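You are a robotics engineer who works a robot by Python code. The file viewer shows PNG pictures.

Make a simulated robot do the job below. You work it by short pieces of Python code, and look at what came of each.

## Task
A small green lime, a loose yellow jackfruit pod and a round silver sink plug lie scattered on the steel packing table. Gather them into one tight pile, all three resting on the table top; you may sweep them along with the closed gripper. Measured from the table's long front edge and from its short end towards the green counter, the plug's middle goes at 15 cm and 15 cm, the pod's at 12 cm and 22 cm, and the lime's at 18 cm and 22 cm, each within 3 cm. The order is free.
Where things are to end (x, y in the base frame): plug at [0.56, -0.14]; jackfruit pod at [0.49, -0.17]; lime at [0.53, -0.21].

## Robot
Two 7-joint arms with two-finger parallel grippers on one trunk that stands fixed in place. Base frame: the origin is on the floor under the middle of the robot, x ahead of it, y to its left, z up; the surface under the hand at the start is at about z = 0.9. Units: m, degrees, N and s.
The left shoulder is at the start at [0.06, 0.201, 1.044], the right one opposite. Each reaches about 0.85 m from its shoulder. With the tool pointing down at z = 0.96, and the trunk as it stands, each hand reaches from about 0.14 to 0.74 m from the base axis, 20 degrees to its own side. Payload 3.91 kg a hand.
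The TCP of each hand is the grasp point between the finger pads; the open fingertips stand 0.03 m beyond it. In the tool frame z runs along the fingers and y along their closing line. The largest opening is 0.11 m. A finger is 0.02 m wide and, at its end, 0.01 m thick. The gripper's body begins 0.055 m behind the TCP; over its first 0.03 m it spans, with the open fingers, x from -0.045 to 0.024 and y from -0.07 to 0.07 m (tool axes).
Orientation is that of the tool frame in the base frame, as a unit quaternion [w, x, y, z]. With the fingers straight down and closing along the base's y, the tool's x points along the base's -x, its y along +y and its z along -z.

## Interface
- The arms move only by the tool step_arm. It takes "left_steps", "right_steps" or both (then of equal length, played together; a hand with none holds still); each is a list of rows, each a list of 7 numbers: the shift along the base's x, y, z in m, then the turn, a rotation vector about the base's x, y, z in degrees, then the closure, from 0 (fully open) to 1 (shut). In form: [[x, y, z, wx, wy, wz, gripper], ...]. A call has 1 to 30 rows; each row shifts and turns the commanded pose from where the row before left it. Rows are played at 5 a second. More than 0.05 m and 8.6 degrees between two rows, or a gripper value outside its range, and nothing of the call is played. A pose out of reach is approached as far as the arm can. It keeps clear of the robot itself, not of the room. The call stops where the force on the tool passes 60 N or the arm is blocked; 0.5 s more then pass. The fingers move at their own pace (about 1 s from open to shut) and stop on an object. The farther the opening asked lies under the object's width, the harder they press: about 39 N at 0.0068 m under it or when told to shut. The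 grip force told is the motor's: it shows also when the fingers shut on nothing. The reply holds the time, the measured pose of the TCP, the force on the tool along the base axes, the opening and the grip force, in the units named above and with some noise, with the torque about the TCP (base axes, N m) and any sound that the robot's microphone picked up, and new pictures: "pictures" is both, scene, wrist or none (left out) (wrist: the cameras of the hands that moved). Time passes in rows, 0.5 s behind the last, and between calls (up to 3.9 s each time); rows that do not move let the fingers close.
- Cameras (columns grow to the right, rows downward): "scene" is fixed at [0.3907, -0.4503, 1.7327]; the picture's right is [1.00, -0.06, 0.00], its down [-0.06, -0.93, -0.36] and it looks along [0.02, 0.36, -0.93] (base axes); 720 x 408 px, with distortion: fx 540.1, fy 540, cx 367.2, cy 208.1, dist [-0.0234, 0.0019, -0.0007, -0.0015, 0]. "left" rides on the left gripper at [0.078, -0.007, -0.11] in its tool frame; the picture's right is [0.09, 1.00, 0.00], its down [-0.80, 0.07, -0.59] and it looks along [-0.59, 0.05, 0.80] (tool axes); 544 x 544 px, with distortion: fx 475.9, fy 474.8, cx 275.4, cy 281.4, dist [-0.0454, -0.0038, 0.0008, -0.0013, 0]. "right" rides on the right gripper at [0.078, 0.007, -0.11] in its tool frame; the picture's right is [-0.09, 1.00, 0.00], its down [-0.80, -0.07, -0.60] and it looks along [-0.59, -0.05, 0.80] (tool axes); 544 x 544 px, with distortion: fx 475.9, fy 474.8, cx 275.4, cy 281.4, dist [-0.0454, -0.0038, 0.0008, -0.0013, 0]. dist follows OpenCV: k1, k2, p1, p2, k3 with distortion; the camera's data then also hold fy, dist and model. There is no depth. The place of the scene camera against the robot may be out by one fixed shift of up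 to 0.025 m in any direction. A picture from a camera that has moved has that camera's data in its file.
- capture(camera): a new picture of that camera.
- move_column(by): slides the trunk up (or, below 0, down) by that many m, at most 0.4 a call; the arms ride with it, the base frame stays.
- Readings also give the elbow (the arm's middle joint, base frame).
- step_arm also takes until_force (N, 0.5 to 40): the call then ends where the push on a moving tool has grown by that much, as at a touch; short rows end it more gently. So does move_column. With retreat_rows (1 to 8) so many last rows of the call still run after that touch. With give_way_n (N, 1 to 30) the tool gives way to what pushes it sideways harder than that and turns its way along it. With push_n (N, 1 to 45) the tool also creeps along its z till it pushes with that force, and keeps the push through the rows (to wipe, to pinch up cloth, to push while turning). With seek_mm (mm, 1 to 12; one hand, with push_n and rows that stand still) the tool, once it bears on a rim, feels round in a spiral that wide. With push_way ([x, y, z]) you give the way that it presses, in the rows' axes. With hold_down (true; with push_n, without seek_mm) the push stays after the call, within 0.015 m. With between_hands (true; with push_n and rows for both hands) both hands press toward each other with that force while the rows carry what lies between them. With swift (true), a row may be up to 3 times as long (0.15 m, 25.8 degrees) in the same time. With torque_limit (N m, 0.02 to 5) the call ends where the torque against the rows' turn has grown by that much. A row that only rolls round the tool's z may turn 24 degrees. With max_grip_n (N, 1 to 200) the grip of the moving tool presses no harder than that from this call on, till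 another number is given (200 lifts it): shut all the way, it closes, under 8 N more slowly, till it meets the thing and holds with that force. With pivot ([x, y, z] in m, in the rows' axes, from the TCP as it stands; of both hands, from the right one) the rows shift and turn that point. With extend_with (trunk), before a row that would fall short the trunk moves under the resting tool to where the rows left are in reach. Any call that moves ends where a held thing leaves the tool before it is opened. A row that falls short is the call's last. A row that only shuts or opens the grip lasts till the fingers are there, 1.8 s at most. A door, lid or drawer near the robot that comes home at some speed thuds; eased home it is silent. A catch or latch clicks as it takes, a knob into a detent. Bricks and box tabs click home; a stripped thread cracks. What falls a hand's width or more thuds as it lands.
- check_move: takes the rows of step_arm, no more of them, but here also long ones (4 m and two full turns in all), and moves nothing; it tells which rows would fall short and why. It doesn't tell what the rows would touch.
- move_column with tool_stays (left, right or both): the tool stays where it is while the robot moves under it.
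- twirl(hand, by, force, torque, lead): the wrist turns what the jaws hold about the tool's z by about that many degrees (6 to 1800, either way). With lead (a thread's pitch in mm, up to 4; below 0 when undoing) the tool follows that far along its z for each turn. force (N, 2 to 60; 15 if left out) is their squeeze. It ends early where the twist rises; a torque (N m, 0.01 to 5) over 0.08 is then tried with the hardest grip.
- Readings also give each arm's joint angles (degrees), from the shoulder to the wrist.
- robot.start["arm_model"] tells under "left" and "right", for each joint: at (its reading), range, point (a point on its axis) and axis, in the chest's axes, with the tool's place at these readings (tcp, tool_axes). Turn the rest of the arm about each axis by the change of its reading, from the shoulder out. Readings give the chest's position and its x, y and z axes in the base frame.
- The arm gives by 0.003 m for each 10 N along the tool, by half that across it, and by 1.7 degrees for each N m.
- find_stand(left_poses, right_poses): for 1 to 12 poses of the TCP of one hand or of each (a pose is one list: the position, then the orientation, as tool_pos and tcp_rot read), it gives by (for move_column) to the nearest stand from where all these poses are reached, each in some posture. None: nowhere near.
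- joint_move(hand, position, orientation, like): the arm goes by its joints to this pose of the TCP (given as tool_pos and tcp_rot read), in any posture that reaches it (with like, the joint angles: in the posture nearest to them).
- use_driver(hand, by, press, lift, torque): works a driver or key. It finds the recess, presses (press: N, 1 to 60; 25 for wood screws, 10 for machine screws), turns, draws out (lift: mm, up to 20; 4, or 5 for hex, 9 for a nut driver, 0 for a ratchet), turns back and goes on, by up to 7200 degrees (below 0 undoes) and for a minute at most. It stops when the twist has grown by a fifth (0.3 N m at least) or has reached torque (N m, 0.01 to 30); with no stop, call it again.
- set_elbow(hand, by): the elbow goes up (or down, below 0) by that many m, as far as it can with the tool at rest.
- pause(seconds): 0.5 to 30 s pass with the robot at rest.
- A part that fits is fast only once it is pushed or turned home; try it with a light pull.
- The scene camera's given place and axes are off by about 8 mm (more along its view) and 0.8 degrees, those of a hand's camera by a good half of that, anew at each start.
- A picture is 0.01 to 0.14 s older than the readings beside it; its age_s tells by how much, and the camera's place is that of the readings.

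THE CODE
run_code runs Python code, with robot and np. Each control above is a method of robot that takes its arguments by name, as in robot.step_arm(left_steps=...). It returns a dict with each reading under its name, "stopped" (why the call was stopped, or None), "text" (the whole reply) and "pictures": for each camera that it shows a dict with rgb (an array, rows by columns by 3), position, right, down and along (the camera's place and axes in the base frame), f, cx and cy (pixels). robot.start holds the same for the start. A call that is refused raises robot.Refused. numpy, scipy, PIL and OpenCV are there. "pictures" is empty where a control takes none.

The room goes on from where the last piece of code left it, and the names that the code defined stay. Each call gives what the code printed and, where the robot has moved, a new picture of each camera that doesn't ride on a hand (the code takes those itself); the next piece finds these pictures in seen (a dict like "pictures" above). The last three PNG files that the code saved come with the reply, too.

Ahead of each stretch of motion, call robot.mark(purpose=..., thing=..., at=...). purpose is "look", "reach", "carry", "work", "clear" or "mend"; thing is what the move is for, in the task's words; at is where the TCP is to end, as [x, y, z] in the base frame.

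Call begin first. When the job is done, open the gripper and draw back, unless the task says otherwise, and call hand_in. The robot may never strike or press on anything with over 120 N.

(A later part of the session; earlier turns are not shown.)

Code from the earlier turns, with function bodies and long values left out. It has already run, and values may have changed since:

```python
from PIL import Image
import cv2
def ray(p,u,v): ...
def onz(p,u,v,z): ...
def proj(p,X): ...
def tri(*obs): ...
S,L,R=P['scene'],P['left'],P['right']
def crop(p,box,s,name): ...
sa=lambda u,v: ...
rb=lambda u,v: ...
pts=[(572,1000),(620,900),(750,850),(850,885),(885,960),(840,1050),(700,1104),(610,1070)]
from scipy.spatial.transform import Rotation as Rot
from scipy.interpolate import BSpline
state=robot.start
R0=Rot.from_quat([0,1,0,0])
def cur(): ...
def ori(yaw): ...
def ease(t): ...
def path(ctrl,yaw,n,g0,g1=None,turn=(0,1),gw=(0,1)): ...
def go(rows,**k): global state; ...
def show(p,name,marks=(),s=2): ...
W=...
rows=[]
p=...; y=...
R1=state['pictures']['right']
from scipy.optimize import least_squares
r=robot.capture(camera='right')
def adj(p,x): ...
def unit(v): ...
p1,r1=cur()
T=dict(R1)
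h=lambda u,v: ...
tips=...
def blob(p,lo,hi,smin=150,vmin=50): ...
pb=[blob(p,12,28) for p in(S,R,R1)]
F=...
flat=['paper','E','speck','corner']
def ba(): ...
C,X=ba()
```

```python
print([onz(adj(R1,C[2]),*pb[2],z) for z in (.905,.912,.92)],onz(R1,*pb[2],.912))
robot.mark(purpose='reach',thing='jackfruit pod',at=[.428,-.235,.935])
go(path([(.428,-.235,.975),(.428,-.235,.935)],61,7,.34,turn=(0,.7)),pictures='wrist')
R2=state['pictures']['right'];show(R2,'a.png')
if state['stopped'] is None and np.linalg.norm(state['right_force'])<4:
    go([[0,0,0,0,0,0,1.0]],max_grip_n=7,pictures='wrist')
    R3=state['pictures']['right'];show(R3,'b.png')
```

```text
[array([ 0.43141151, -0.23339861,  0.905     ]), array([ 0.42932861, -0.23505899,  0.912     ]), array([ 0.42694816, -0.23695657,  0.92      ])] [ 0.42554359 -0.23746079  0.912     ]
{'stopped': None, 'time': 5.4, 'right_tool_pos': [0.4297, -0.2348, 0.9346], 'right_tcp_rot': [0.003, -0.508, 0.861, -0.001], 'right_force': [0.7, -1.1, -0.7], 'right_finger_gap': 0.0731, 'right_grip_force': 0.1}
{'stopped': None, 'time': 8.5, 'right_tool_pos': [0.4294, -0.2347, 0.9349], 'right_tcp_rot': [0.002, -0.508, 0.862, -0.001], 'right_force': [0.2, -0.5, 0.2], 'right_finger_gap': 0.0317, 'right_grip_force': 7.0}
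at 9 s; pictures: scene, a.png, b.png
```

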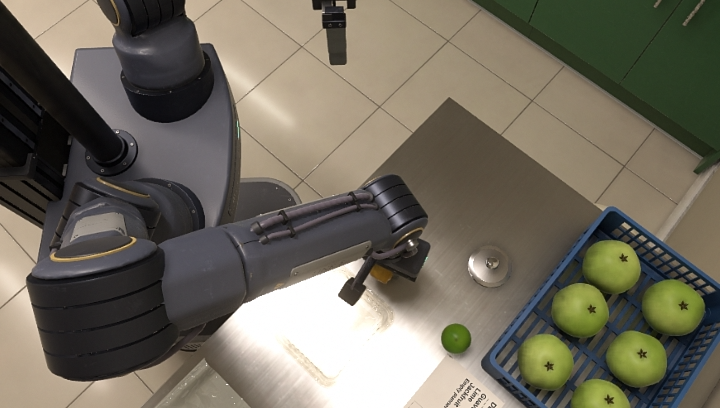

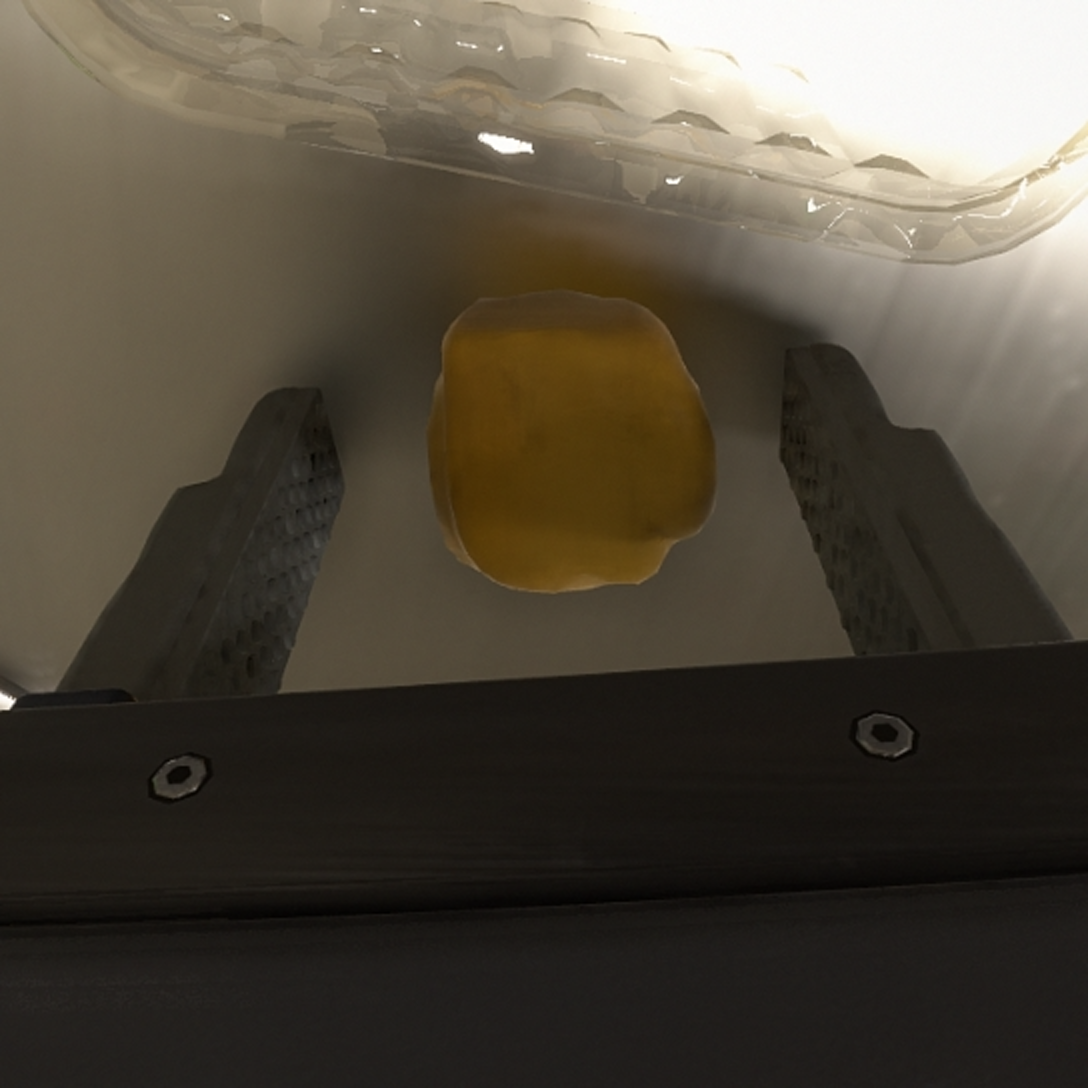

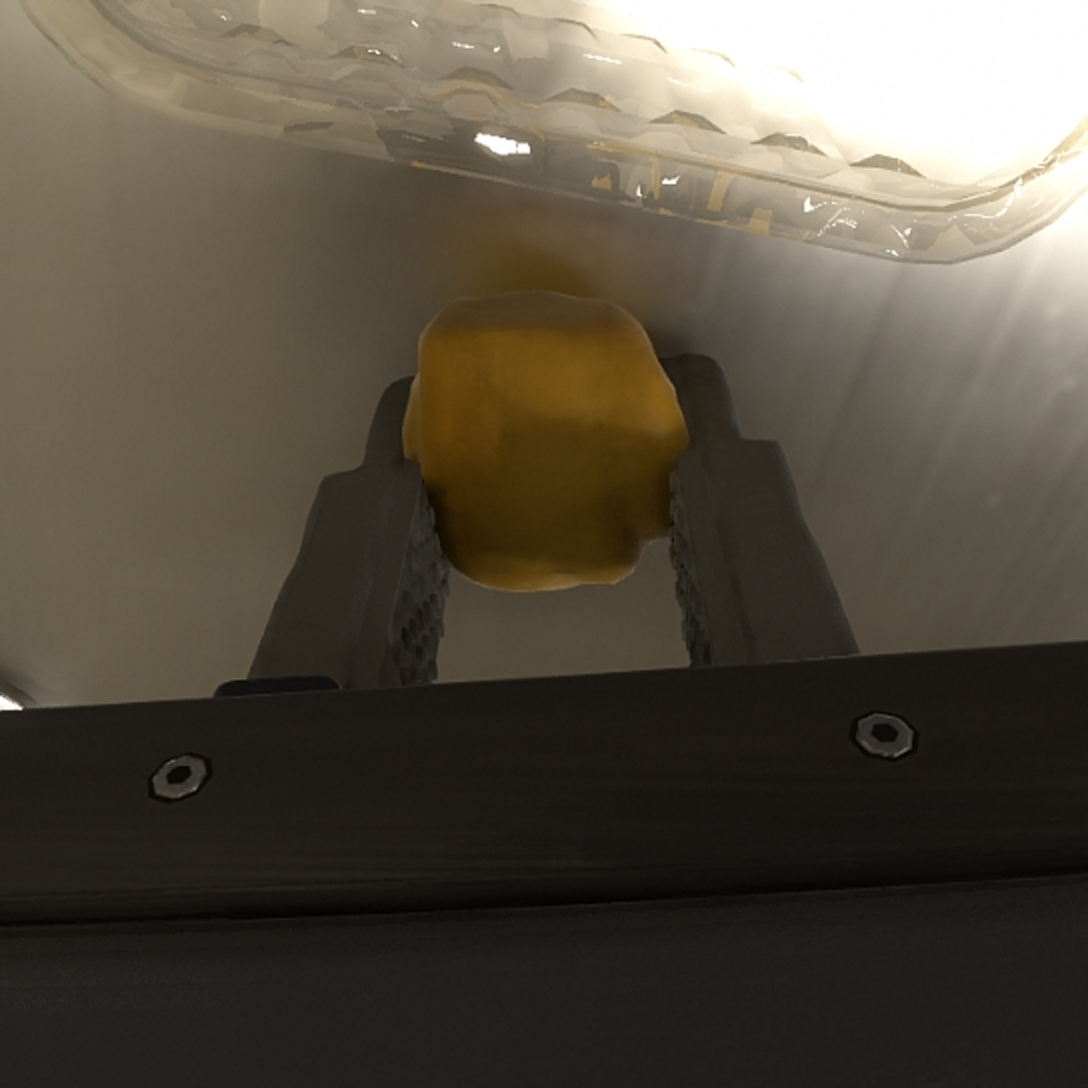

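```python
print(tri((adj(R1,C[2]),*pb[2]),(adj(R2,C[2]),*h(570,440))))
z0=cur()[0][2];p0=cur()[0]
tgt=np.array([.497,-.165,z0])
robot.mark(purpose='carry',thing='jackfruit pod',at=list(map(float,tgt)))
go(path([p0+[0,0,.03],tgt+[0,0,.03],tgt],42,11,1.0,turn=(.15,.85)),pictures='wrist')
R4=state['pictures']['right'];show(R4,'a.png')
```

```text
(array([ 0.4295, -0.2339,  0.907 ]), [0.0012, 0.0012])
{'stopped': None, 'time': 11.0, 'right_tool_pos': [0.4961, -0.1638, 0.934], 'right_tcp_rot': [-0.002, -0.36, 0.933, 0.002], 'right_force': [-0.9, -0.3, -1.4], 'right_finger_gap': 0.0319, 'right_grip_force': 6.8}
at 11 s; pictures: scene, a.png
```

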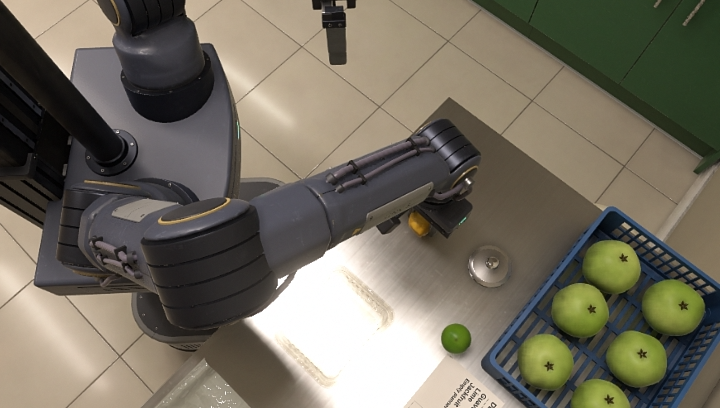

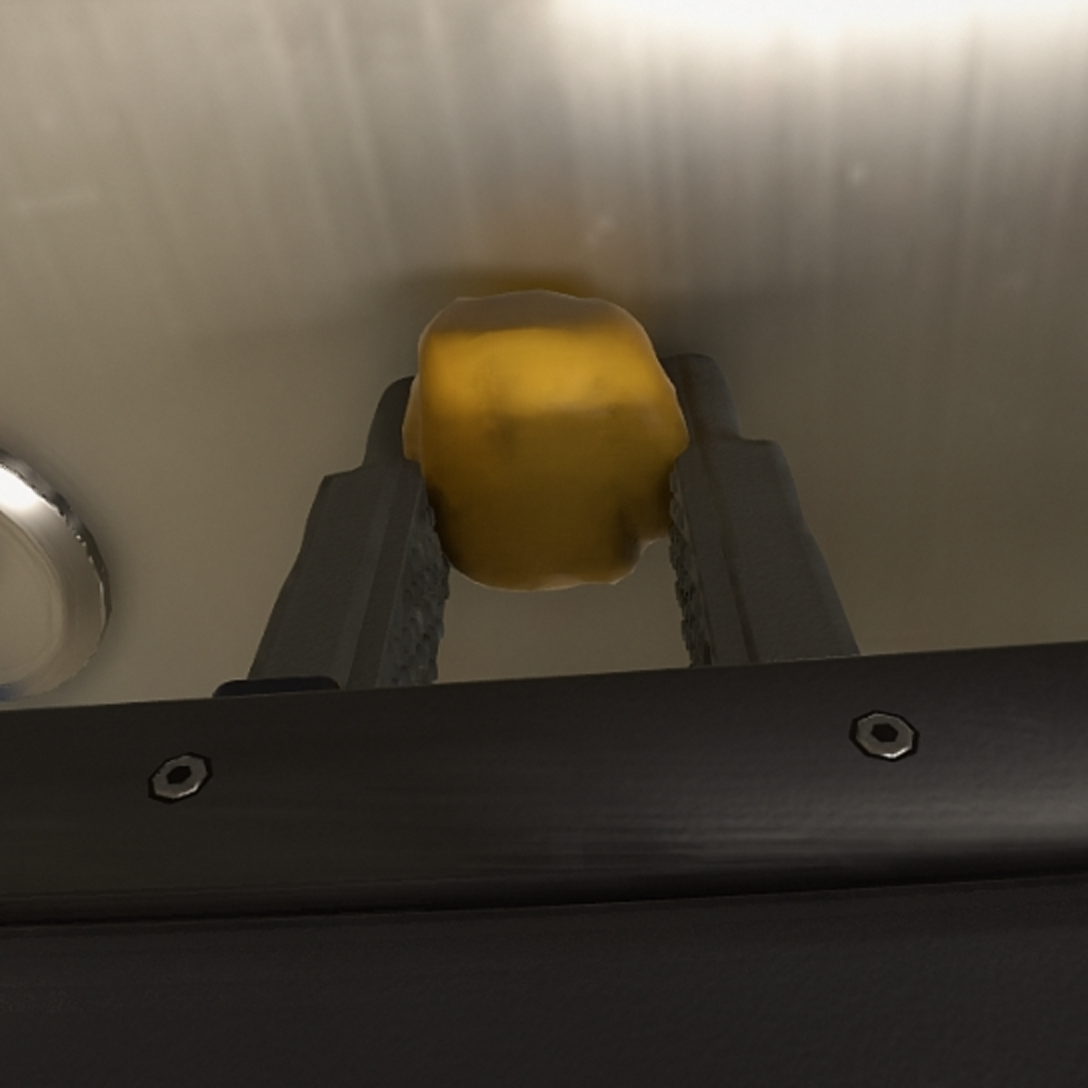

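```python
p0=cur()[0]
robot.mark(purpose='clear',thing='jackfruit pod',at=list(map(float,p0)))
go([[0,0,0,0,0,0,.36]])
robot.mark(purpose='reach',thing='lime',at=[.532,-.349,.933])
p0=cur()[0]
rows=path([(p0[0],p0[1],1.035),(.532,-.349,1.035),(.532,-.349,.99)],-45,22,.36,turn=(.2,.92))
print(np.abs(np.array(rows)).max(0))
go(rows,pictures='wrist')
R5=state['pictures']['right'];show(R5,'a.png')
lb=blob(R5,30,70,150,30);print(lb,onz(adj(R5,C[2]),*lb,.913))
```

```text
{'stopped': None, 'time': 12.0, 'right_tool_pos': [0.4962, -0.1641, 0.9342], 'right_tcp_rot': [-0.002, -0.36, 0.933, 0.002], 'right_force': [0.4, -0.3, 0.8], 'right_finger_gap': 0.0706, 'right_grip_force': 0.0}
[3.52898045e-03 1.82264940e-02 1.40237250e-02 3.12305155e-02
 1.29361031e-02 8.24216737e+00 3.60000000e-01]
{'stopped': None, 'time': 16.8, 'right_tool_pos': [0.5319, -0.3488, 0.9899], 'right_tcp_rot': [-0.001, 0.384, 0.923, -0.001], 'right_force': [0.3, 0.1, -0.7], 'right_finger_gap': 0.0706, 'right_grip_force': 0.1}
(266.42279786872234, 155.42661451838413) [ 0.52968783 -0.35234746  0.913     ]
at 17 s; pictures: scene, a.png
```

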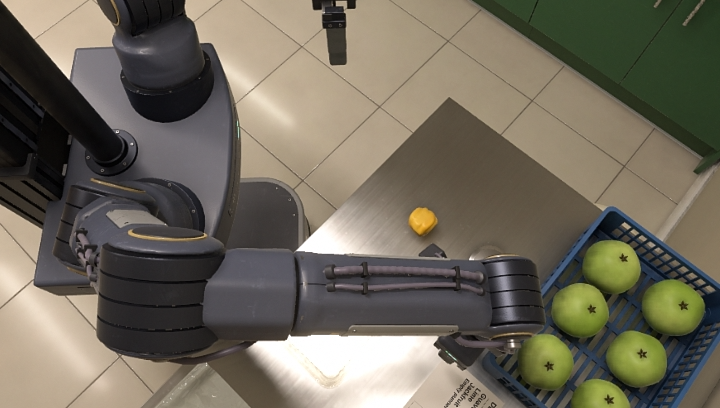

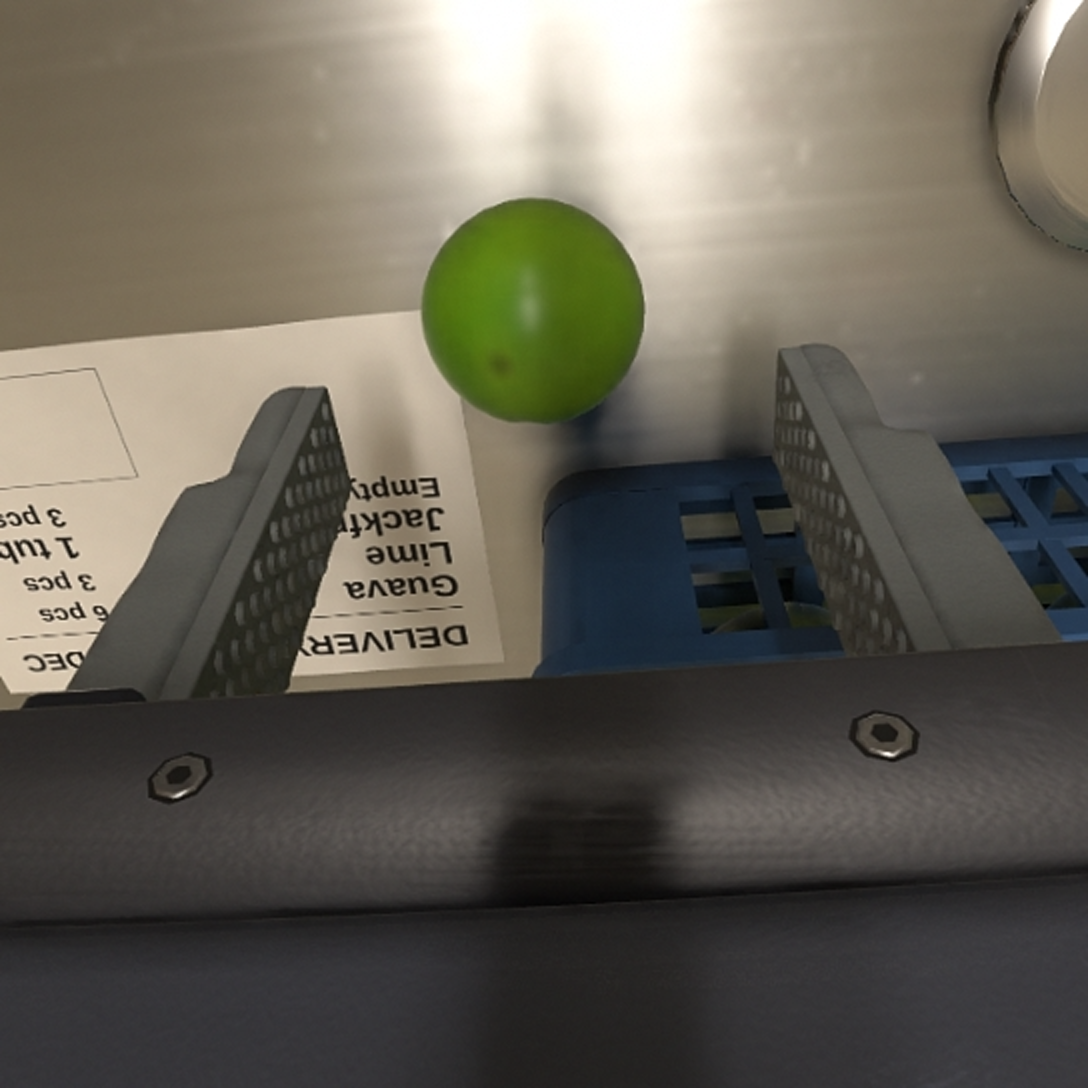

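```python
F['lime'].append((2,R5,*h(533,310.5)));F['spot'].append((2,R5,*h(500,364)));F['speck'].append((2,R5,*h(915,378)));F['E'].append((2,R5,*h(431,487)))
F['G']=[(0,*sa(418,1083)),(2,*rb(293,437)),(2,R5,*h(443,585))]
F['pc2']=[(2,*rb(256,572)),(2,R5,*h(504,662))]
F['box']=[(2,R,*h(403,378)),(2,R5,*h(95,368)),(0,*sa(72,1104))]
F['box2']=[(2,*rb(88,58)),(2,R5,*h(137,476))]
F['pod'].append((2,R2,*h(570,440)))
flat+=['G','pc2','box','box2']
C,X=ba()
S2=seen['scene'];print('pod now',onz(adj(S2,C[0]),*blob(S2,12,28),X['pod'][2]))
print(tri((adj(S,C[0]),*sa(448,893)[1:]),(adj(R,C[2]),*rb(525,683)[1:])))
print('lime d',111.5/475*np.linalg.norm(adj(R5,C[2])['position']-X['lime'])*.965)
```

```text
cost 14.40872109133582 table 0.8985650627117617 0.0018315599123862691
[[ 0.0029  0.0064  0.0106  0.0003 -0.0027 -0.0057]
 [-0.0027 -0.0005 -0.0007  0.0009 -0.0062  0.0021]
 [ 0.0005  0.0035  0.0034  0.0033 -0.009   0.0001]]
{'pod': array([ 0.4286, -0.2349,  0.9091]), 'paper': array([ 0.5164, -0.369 ,  0.8985]), 'E': array([ 0.541 , -0.4083,  0.8985]), 'speck': array([ 0.6098, -0.3126,  0.8985]), 'lime': array([ 0.5276, -0.3501,  0.919 ]), 'spot': array([ 0.5244, -0.3549,  0.9403]), 'knob': array([ 0.5979, -0.2391,  0.9168]), 'corner': array([0.5666, 0.0738, 0.8985]), 'G': array([ 0.5616, -0.4312,  0.8986]), 'pc2': array([ 0.591 , -0.4425,  0.8986]), 'box': array([ 0.4626, -0.4314,  0.8986]), 'box2': array([ 0.4831, -0.4521,  0.8987])}
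pod now [ 0.49675822 -0.1625832   0.9091    ]
(array([ 0.5613, -0.3858,  0.9722]), [0.0001, 0.0001])
lime d 0.043938456695396796
at 17 s; pictures: none, as the robot has not moved
```

```python
robot.mark(purpose='reach',thing='lime',at=[.528,-.350,.938])
go(path([(.528,-.350,.975),(.528,-.350,.938)],-45,7,.36),pictures='wrist')
R6=state['pictures']['right'];show(R6,'a.png')
lb=blob(R6,30,70,150,20);Y=onz(adj(R6,C[2]),*lb,.92);off=cur()[1].inv().apply(Y-cur()[0]);print(Y,off)
if state['stopped'] is None and np.linalg.norm(state['right_force'])<4 and abs(off[0])<.005:
    go([[0,0,0,0,0,0,1.0]],max_grip_n=7,pictures='wrist')
    R7=state['pictures']['right'];show(R7,'b.png')
```

```text
{'stopped': None, 'time': 18.7, 'right_tool_pos': [0.529, -0.3507, 0.9368], 'right_tcp_rot': [-0.001, 0.384, 0.923, -0.001], 'right_force': [0.6, 0.3, 0.6], 'right_finger_gap': 0.0706, 'right_grip_force': 0.1}
[ 0.52647367 -0.35027281  0.92      ] [ 0.00206571 -0.00144685  0.01680608]
{'stopped': None, 'time': 21.0, 'right_tool_pos': [0.529, -0.3507, 0.9373], 'right_tcp_rot': [-0.002, 0.384, 0.923, -0.001], 'right_force': [-0.4, 0.1, 0.3], 'right_finger_gap': 0.0418, 'right_grip_force': 4.9}
at 21 s; pictures: scene, a.png, b.png
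```

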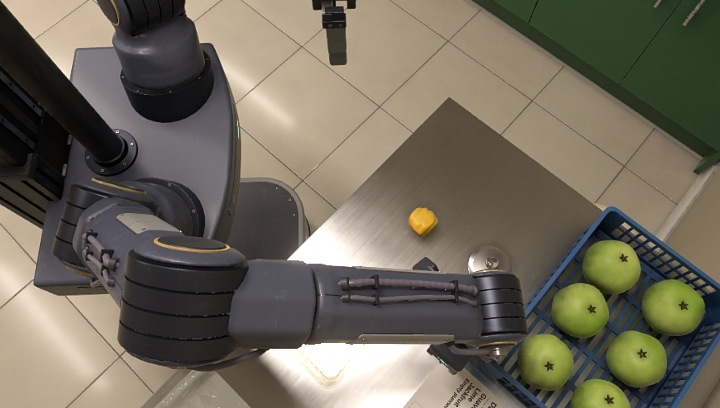

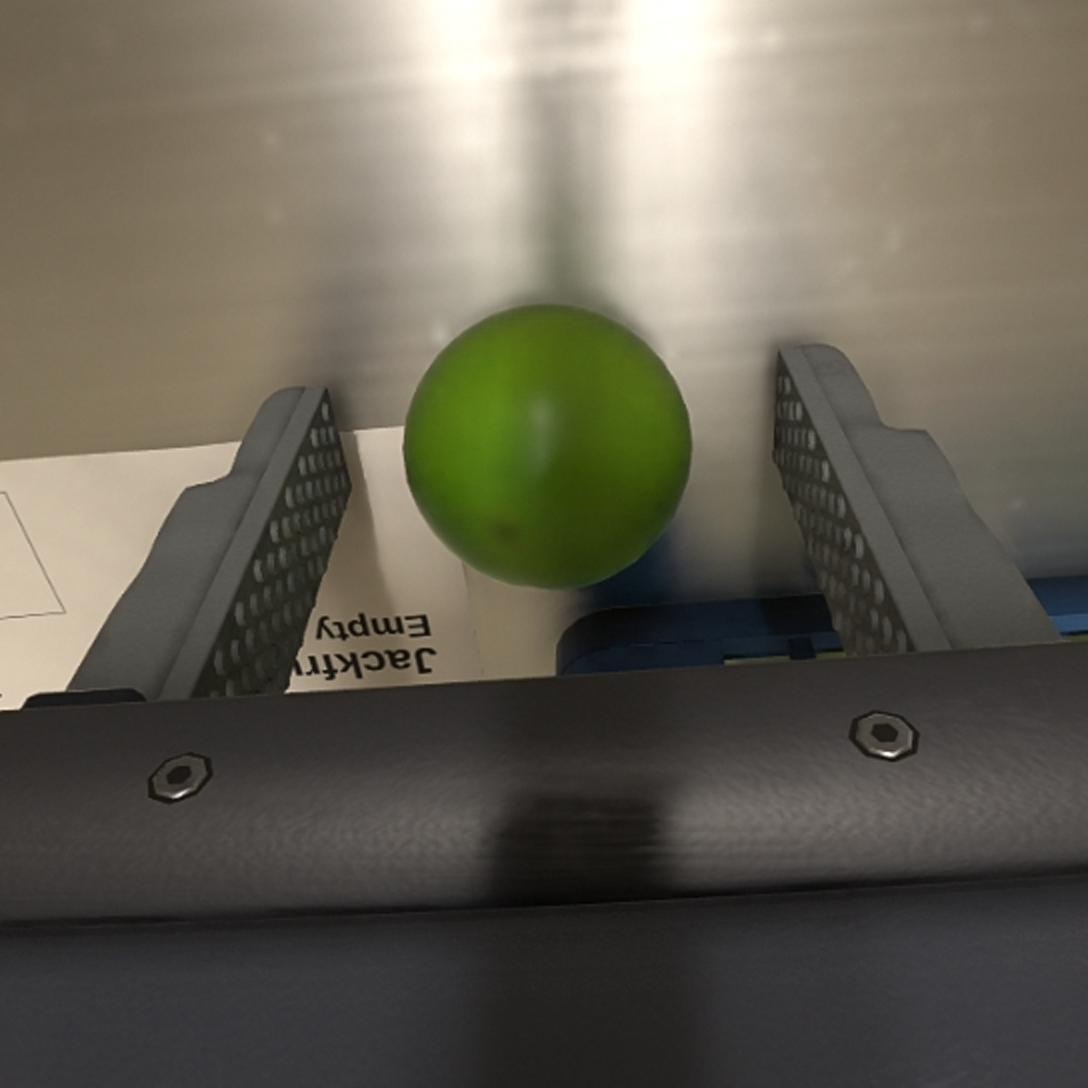

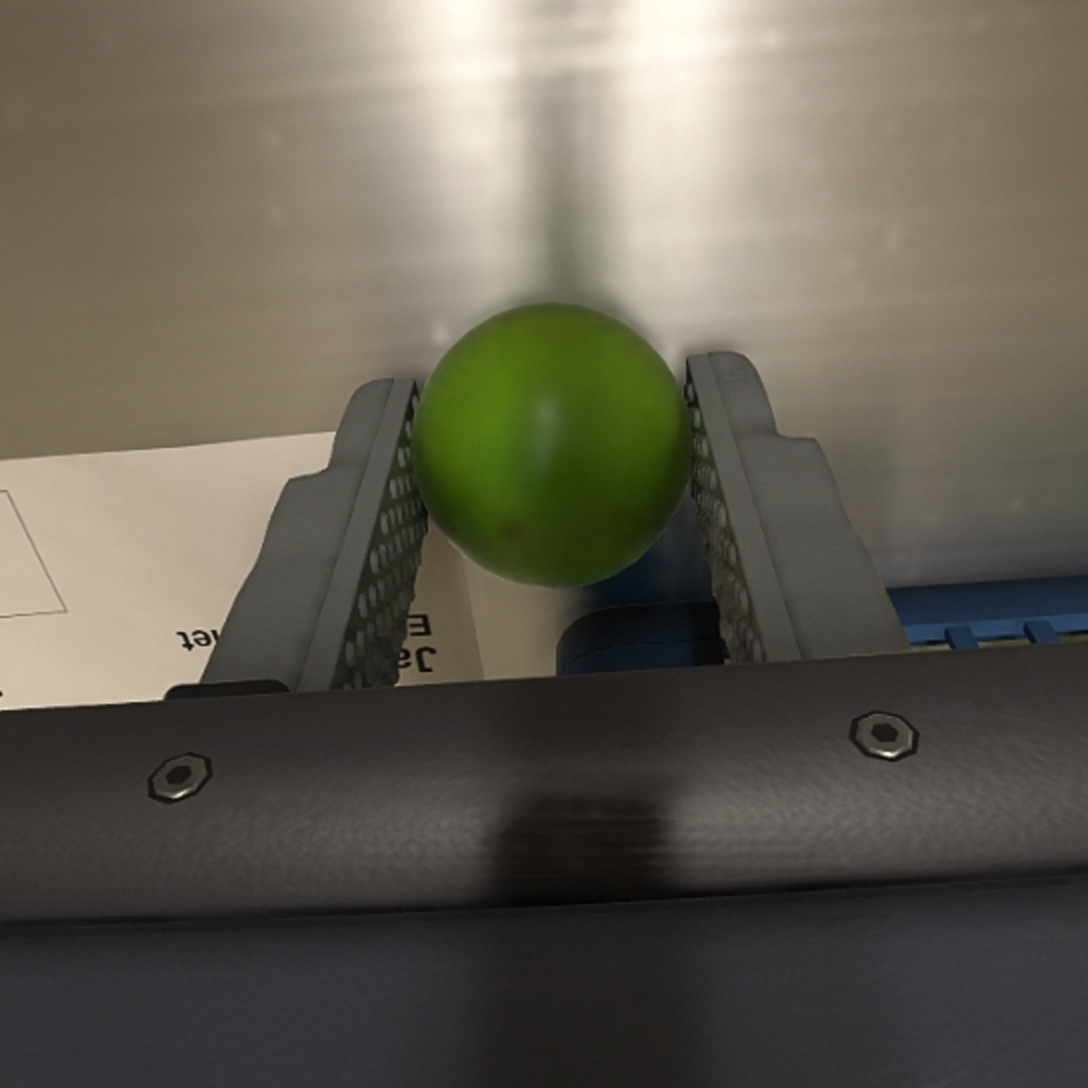

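```python
p0=cur()[0]
tgt=np.array([.5315,-.201,p0[2]])
robot.mark(purpose='carry',thing='lime',at=list(map(float,tgt)))
go(path([p0+[0,0,.035],tgt+[0,0,.035],tgt],None,13,1.0),pictures='wrist')
R8=state['pictures']['right'];show(R8,'a.png')
```

```text
{'stopped': None, 'time': 23.9, 'right_tool_pos': [0.5319, -0.201, 0.939], 'right_tcp_rot': [-0.002, 0.384, 0.923, -0.001], 'right_force': [-0.6, 0.3, 0.5], 'right_finger_gap': 0.0418, 'right_grip_force': 5.2}
at 24 s; pictures: scene, a.png
```

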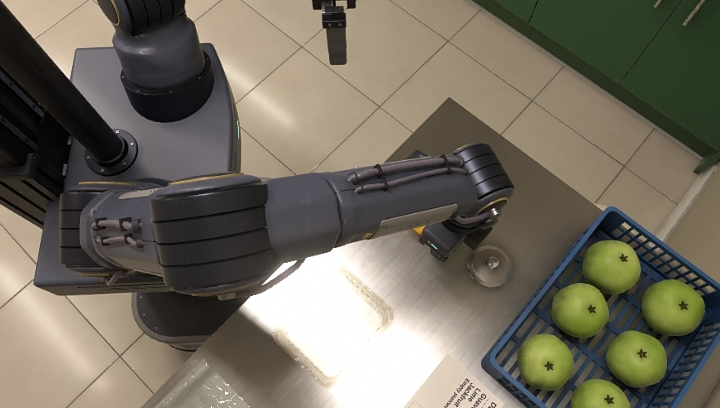

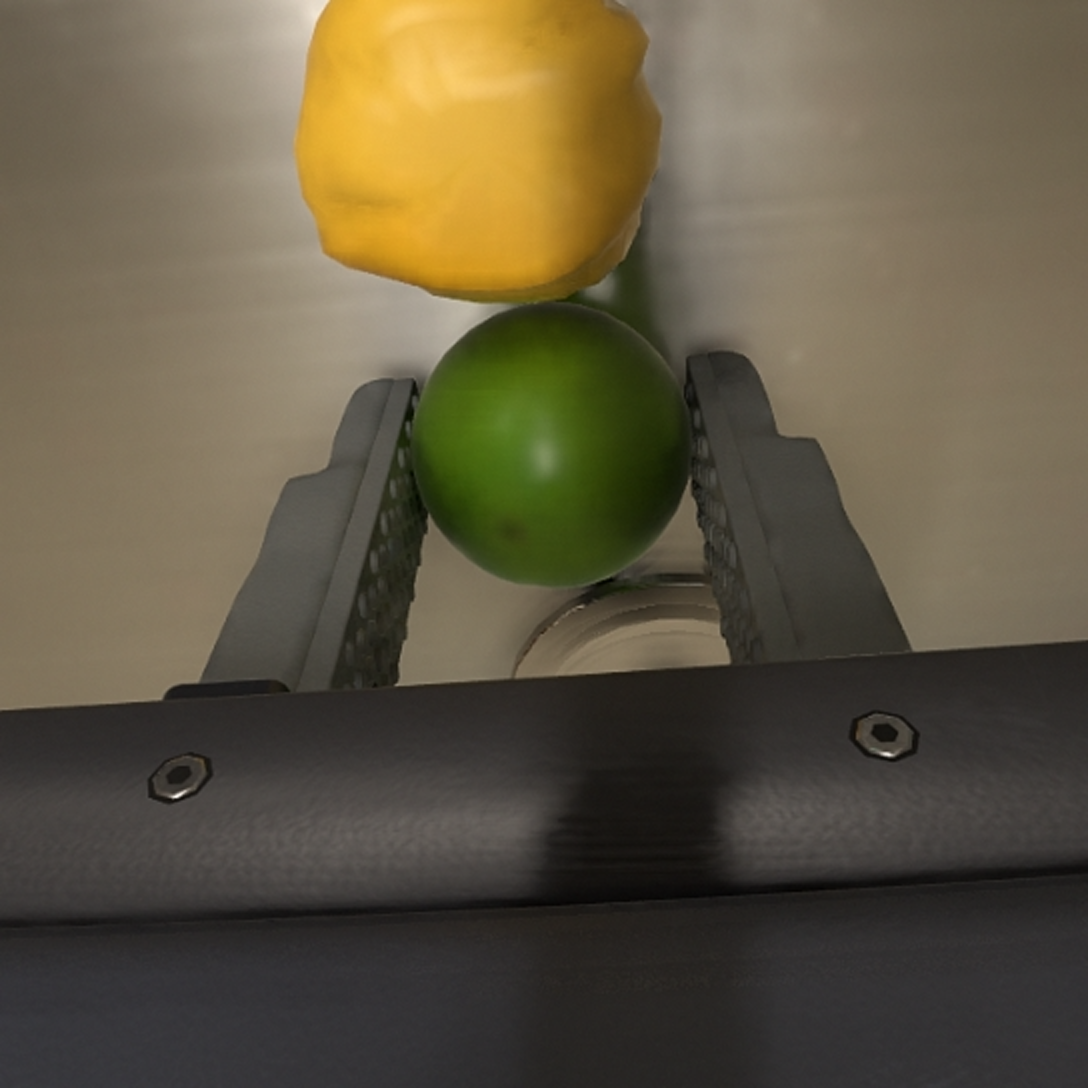

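```python
go([[0,0,-.001,0,0,0,1.0]]*2,until_force=2.0)
p0=cur()[0]
robot.mark(purpose='clear',thing='lime',at=list(map(float,p0)))
go([[0,0,0,0,0,0,.47]],pictures='wrist')
show(state['pictures']['right'],'a.png')
robot.mark(purpose='reach',thing='sink plug',at=[.596,-.239,.942])
p0=cur()[0]
go(path([(p0[0],p0[1],1.015),(.596,-.239,1.015),(.596,-.239,.985)],-45,11,.47,.6,gw=(.6,1)),pictures='wrist')
R9=state['pictures']['right'];show(R9,'b.png')
```

```text
{'stopped': "stopped in row 2 (right hand): the force on the tool changed by as much as was asked; the commanded pose now lies on the row's line, as far along as the tool got", 'time': 25.0, 'right_tool_pos': [0.5319, -0.2012, 0.939], 'right_tcp_rot': [-0.002, 0.384, 0.923, -0.001], 'right_force': [0.4, 0.6, 0.5], 'right_finger_gap': 0.0418, 'right_grip_force': 5.2}
{'stopped': None, 'time': 25.8, 'right_tool_pos': [0.5319, -0.2011, 0.9392], 'right_tcp_rot': [-0.002, 0.384, 0.923, -0.001], 'right_force': [0.3, 0.8, -0.2], 'right_finger_gap': 0.0587, 'right_grip_force': 0.0}
{'stopped': None, 'time': 28.3, 'right_tool_pos': [0.5947, -0.2393, 0.985], 'right_tcp_rot': [-0.001, 0.38, 0.925, 0.001], 'right_force': [-0.4, -0.9, -0.3], 'right_finger_gap': 0.0438, 'right_grip_force': 0.0}
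at 28 s; pictures: scene, a.png, b.png
```

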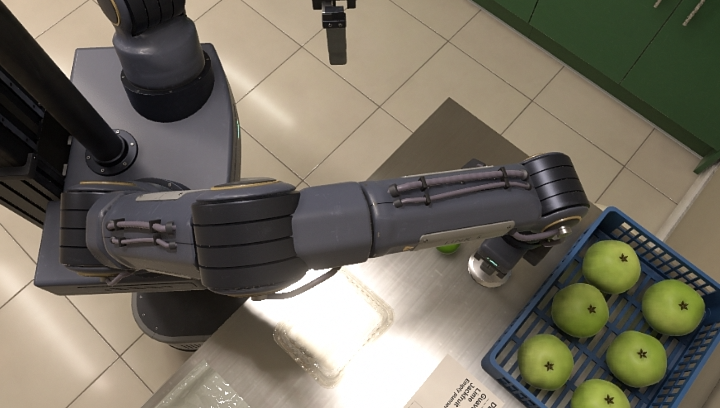

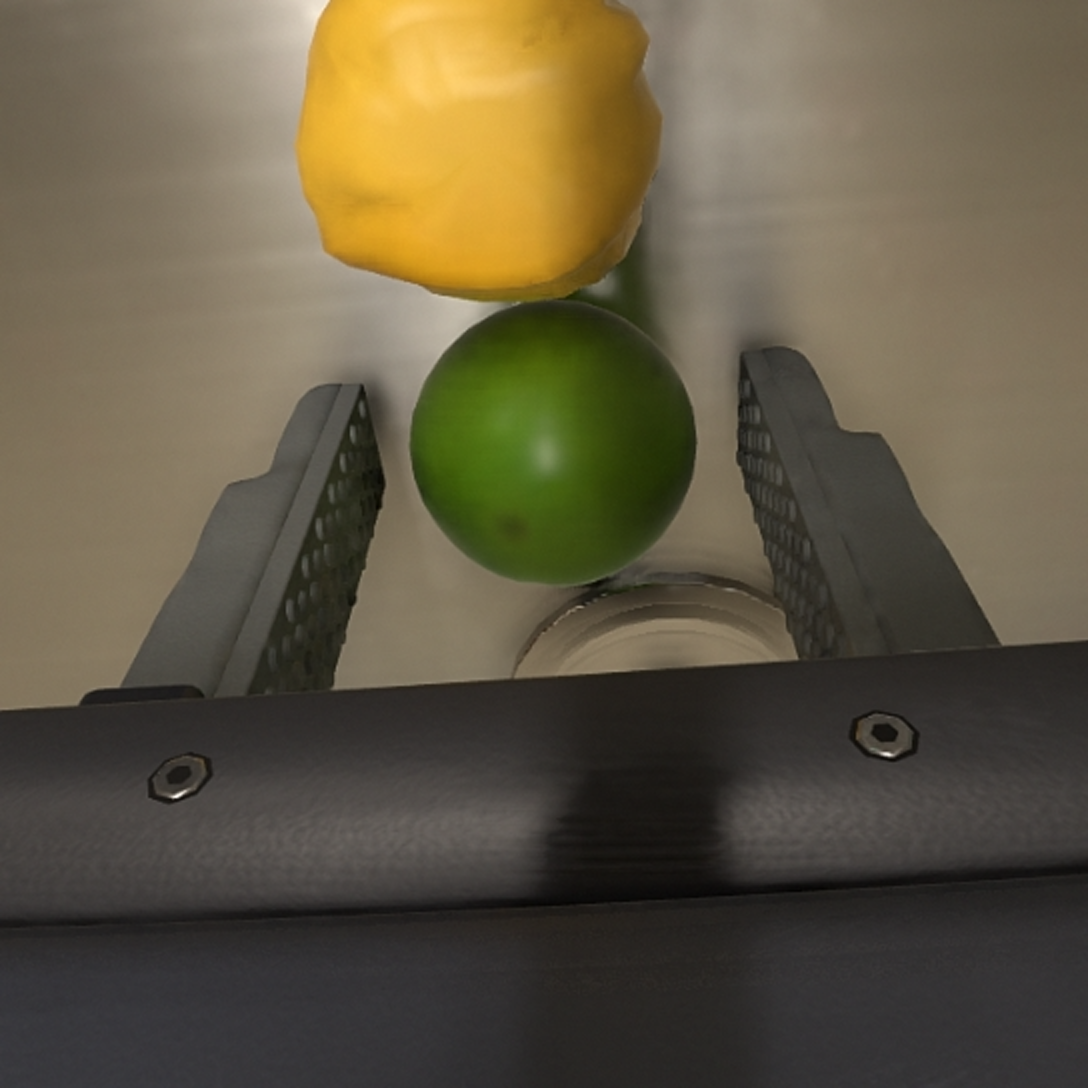

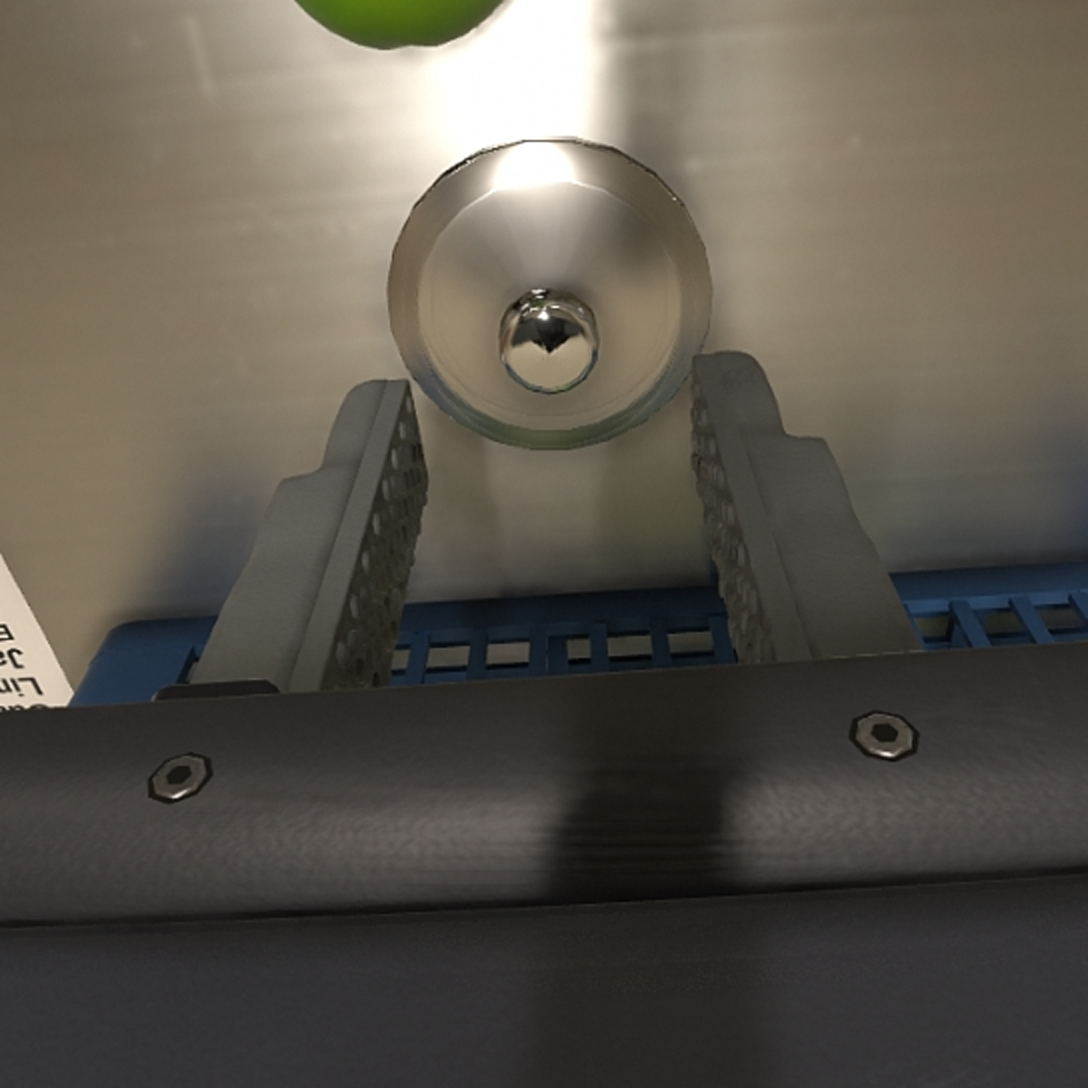

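```python
crop(R9,(185,55,365,235),6,'a.png')
def circ(p,pts,z):
    Q=np.array([onz(p,u,v,z)[:2] for u,v in pts])
    A=np.c_[2*Q,np.ones(len(Q))];s=np.linalg.lstsq(A,(Q**2).sum(1),rcond=None)[0];return s[:2].round(4),round(np.sqrt(s[2]+s[0]**2+s[1]**2),4)
A9=adj(R9,C[2])
rim9=[h(*q) for q in [(388,290),(415,208),(480,152),(550,136),(620,151),(685,207),(712,285),(680,395),(620,437),(555,450),(485,437),(425,395)]]
rim0=[(250+u/5-.5,90+v/5-.5) for u,v in pts]
rimS=[sa(*q)[1:] for q in [(338,430),(365,360),(450,325),(520,358),(557,435),(530,500),(450,539),(372,505)]]
for z in(.899,.902,.905,.91):print(z,circ(A9,rim9,z),circ(adj(R,C[2]),rim0,z),circ(adj(S,C[0]),rimS,z))
for z in(.91,.915,.92,.925,.93):print(z,onz(A9,*h(549,345),z).round(4),onz(adj(R,C[2]),398.7,297,z).round(4))
print(tri((A9,*h(549,345)),(adj(R,C[2]),398.7,297),(adj(S,C[0]),*sa(462,415)[1:])))
```

```text
0.899 (array([ 0.5961, -0.2427]), np.float64(0.0347)) (array([ 0.5963, -0.2398]), np.float64(0.0344)) (array([ 0.5962, -0.2389]), np.float64(0.0343))
0.902 (array([ 0.5953, -0.2418]), np.float64(0.0341)) (array([ 0.594 , -0.2406]), np.float64(0.0341)) (array([ 0.5955, -0.2397]), np.float64(0.0342))
0.905 (array([ 0.5946, -0.2409]), np.float64(0.0336)) (array([ 0.5917, -0.2413]), np.float64(0.0339)) (array([ 0.5947, -0.2404]), np.float64(0.0341))
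0.91 (array([ 0.5934, -0.2394]), np.float64(0.0327)) (array([ 0.5878, -0.2425]), np.float64(0.0335)) (array([ 0.5935, -0.2417]), np.float64(0.0338))
0.91 [ 0.5981 -0.2456  0.91  ] [ 0.6035 -0.2376  0.91  ]
0.915 [ 0.5967 -0.2439  0.915 ] [ 0.5995 -0.2389  0.915 ]
0.92 [ 0.5954 -0.2422  0.92  ] [ 0.5954 -0.2401  0.92  ]
0.925 [ 0.5941 -0.2405  0.925 ] [ 0.5913 -0.2414  0.925 ]
0.93 [ 0.5927 -0.2389  0.93  ] [ 0.5873 -0.2427  0.93  ]
(array([ 0.5949, -0.2408,  0.922 ]), [0.0007, 0.0009, 0.001])
at 28 s; pictures: a.png
```

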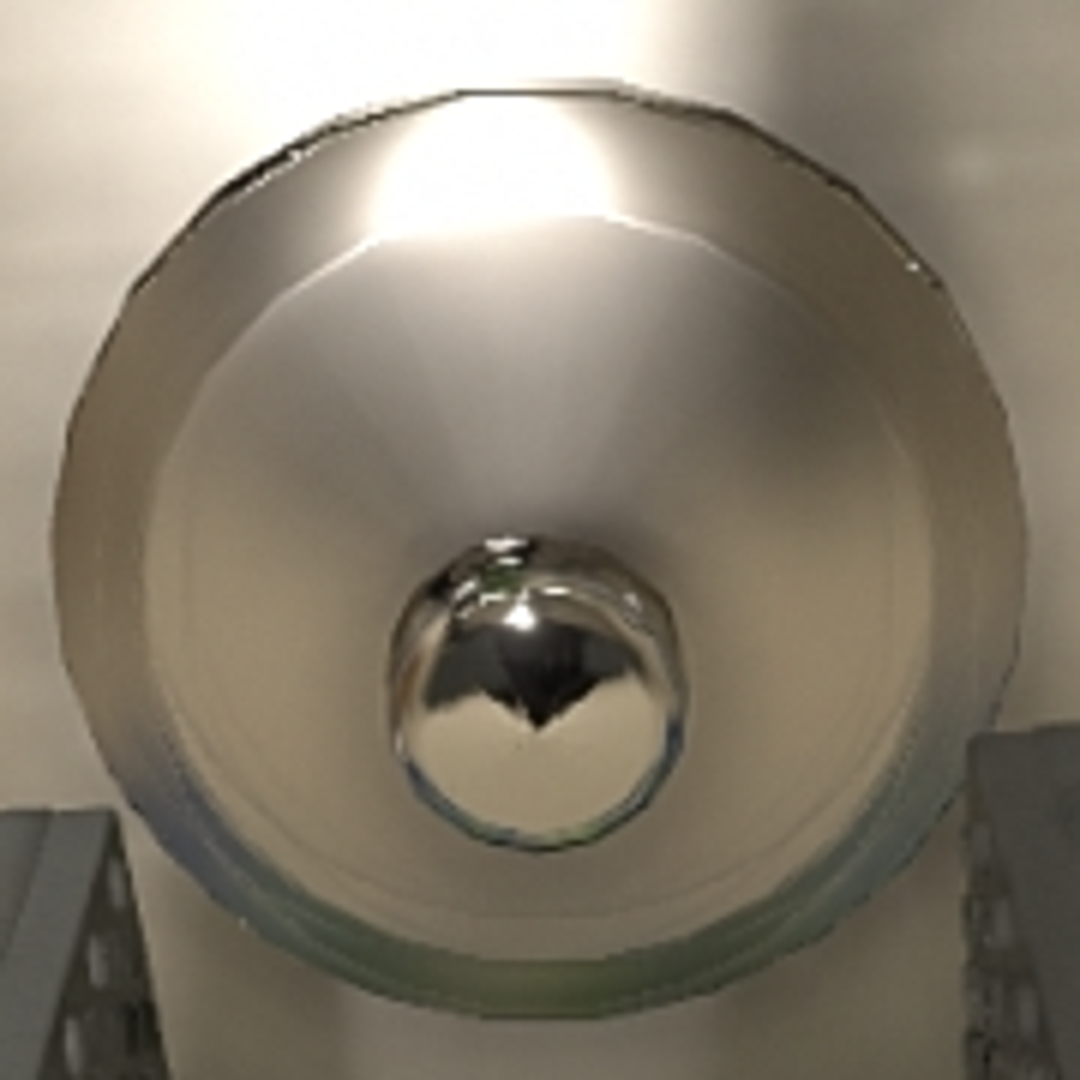

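```python
robot.mark(purpose='reach',thing='sink plug',at=[.595,-.2415,.944])
go(path([(.595,-.2415,.97),(.595,-.2415,.944)],-45,7,.6),until_force=5,pictures='wrist')
R10=state['pictures']['right'];show(R10,'a.png')
if state['stopped'] is None and np.linalg.norm(state['right_force'])<4:
    go([[0,0,0,0,0,0,1.0]],max_grip_n=15,pictures='wrist')
    R11=state['pictures']['right'];show(R11,'b.png')
```

```text
{'stopped': None, 'time': 30.7, 'right_tool_pos': [0.5963, -0.2417, 0.9439], 'right_tcp_rot': [0.003, 0.383, 0.924, -0.003], 'right_force': [0.0, 0.6, -0.5], 'right_finger_gap': 0.0438, 'right_grip_force': 0.0}
{'stopped': None, 'time': 32.4, 'right_tool_pos': [0.5951, -0.2419, 0.9451], 'right_tcp_rot': [0.003, 0.382, 0.924, -0.002], 'right_force': [0.2, -0.6, 0.9], 'right_finger_gap': 0.0196, 'right_grip_force': 9.0}
at 32 s; pictures: scene, a.png, b.png
```

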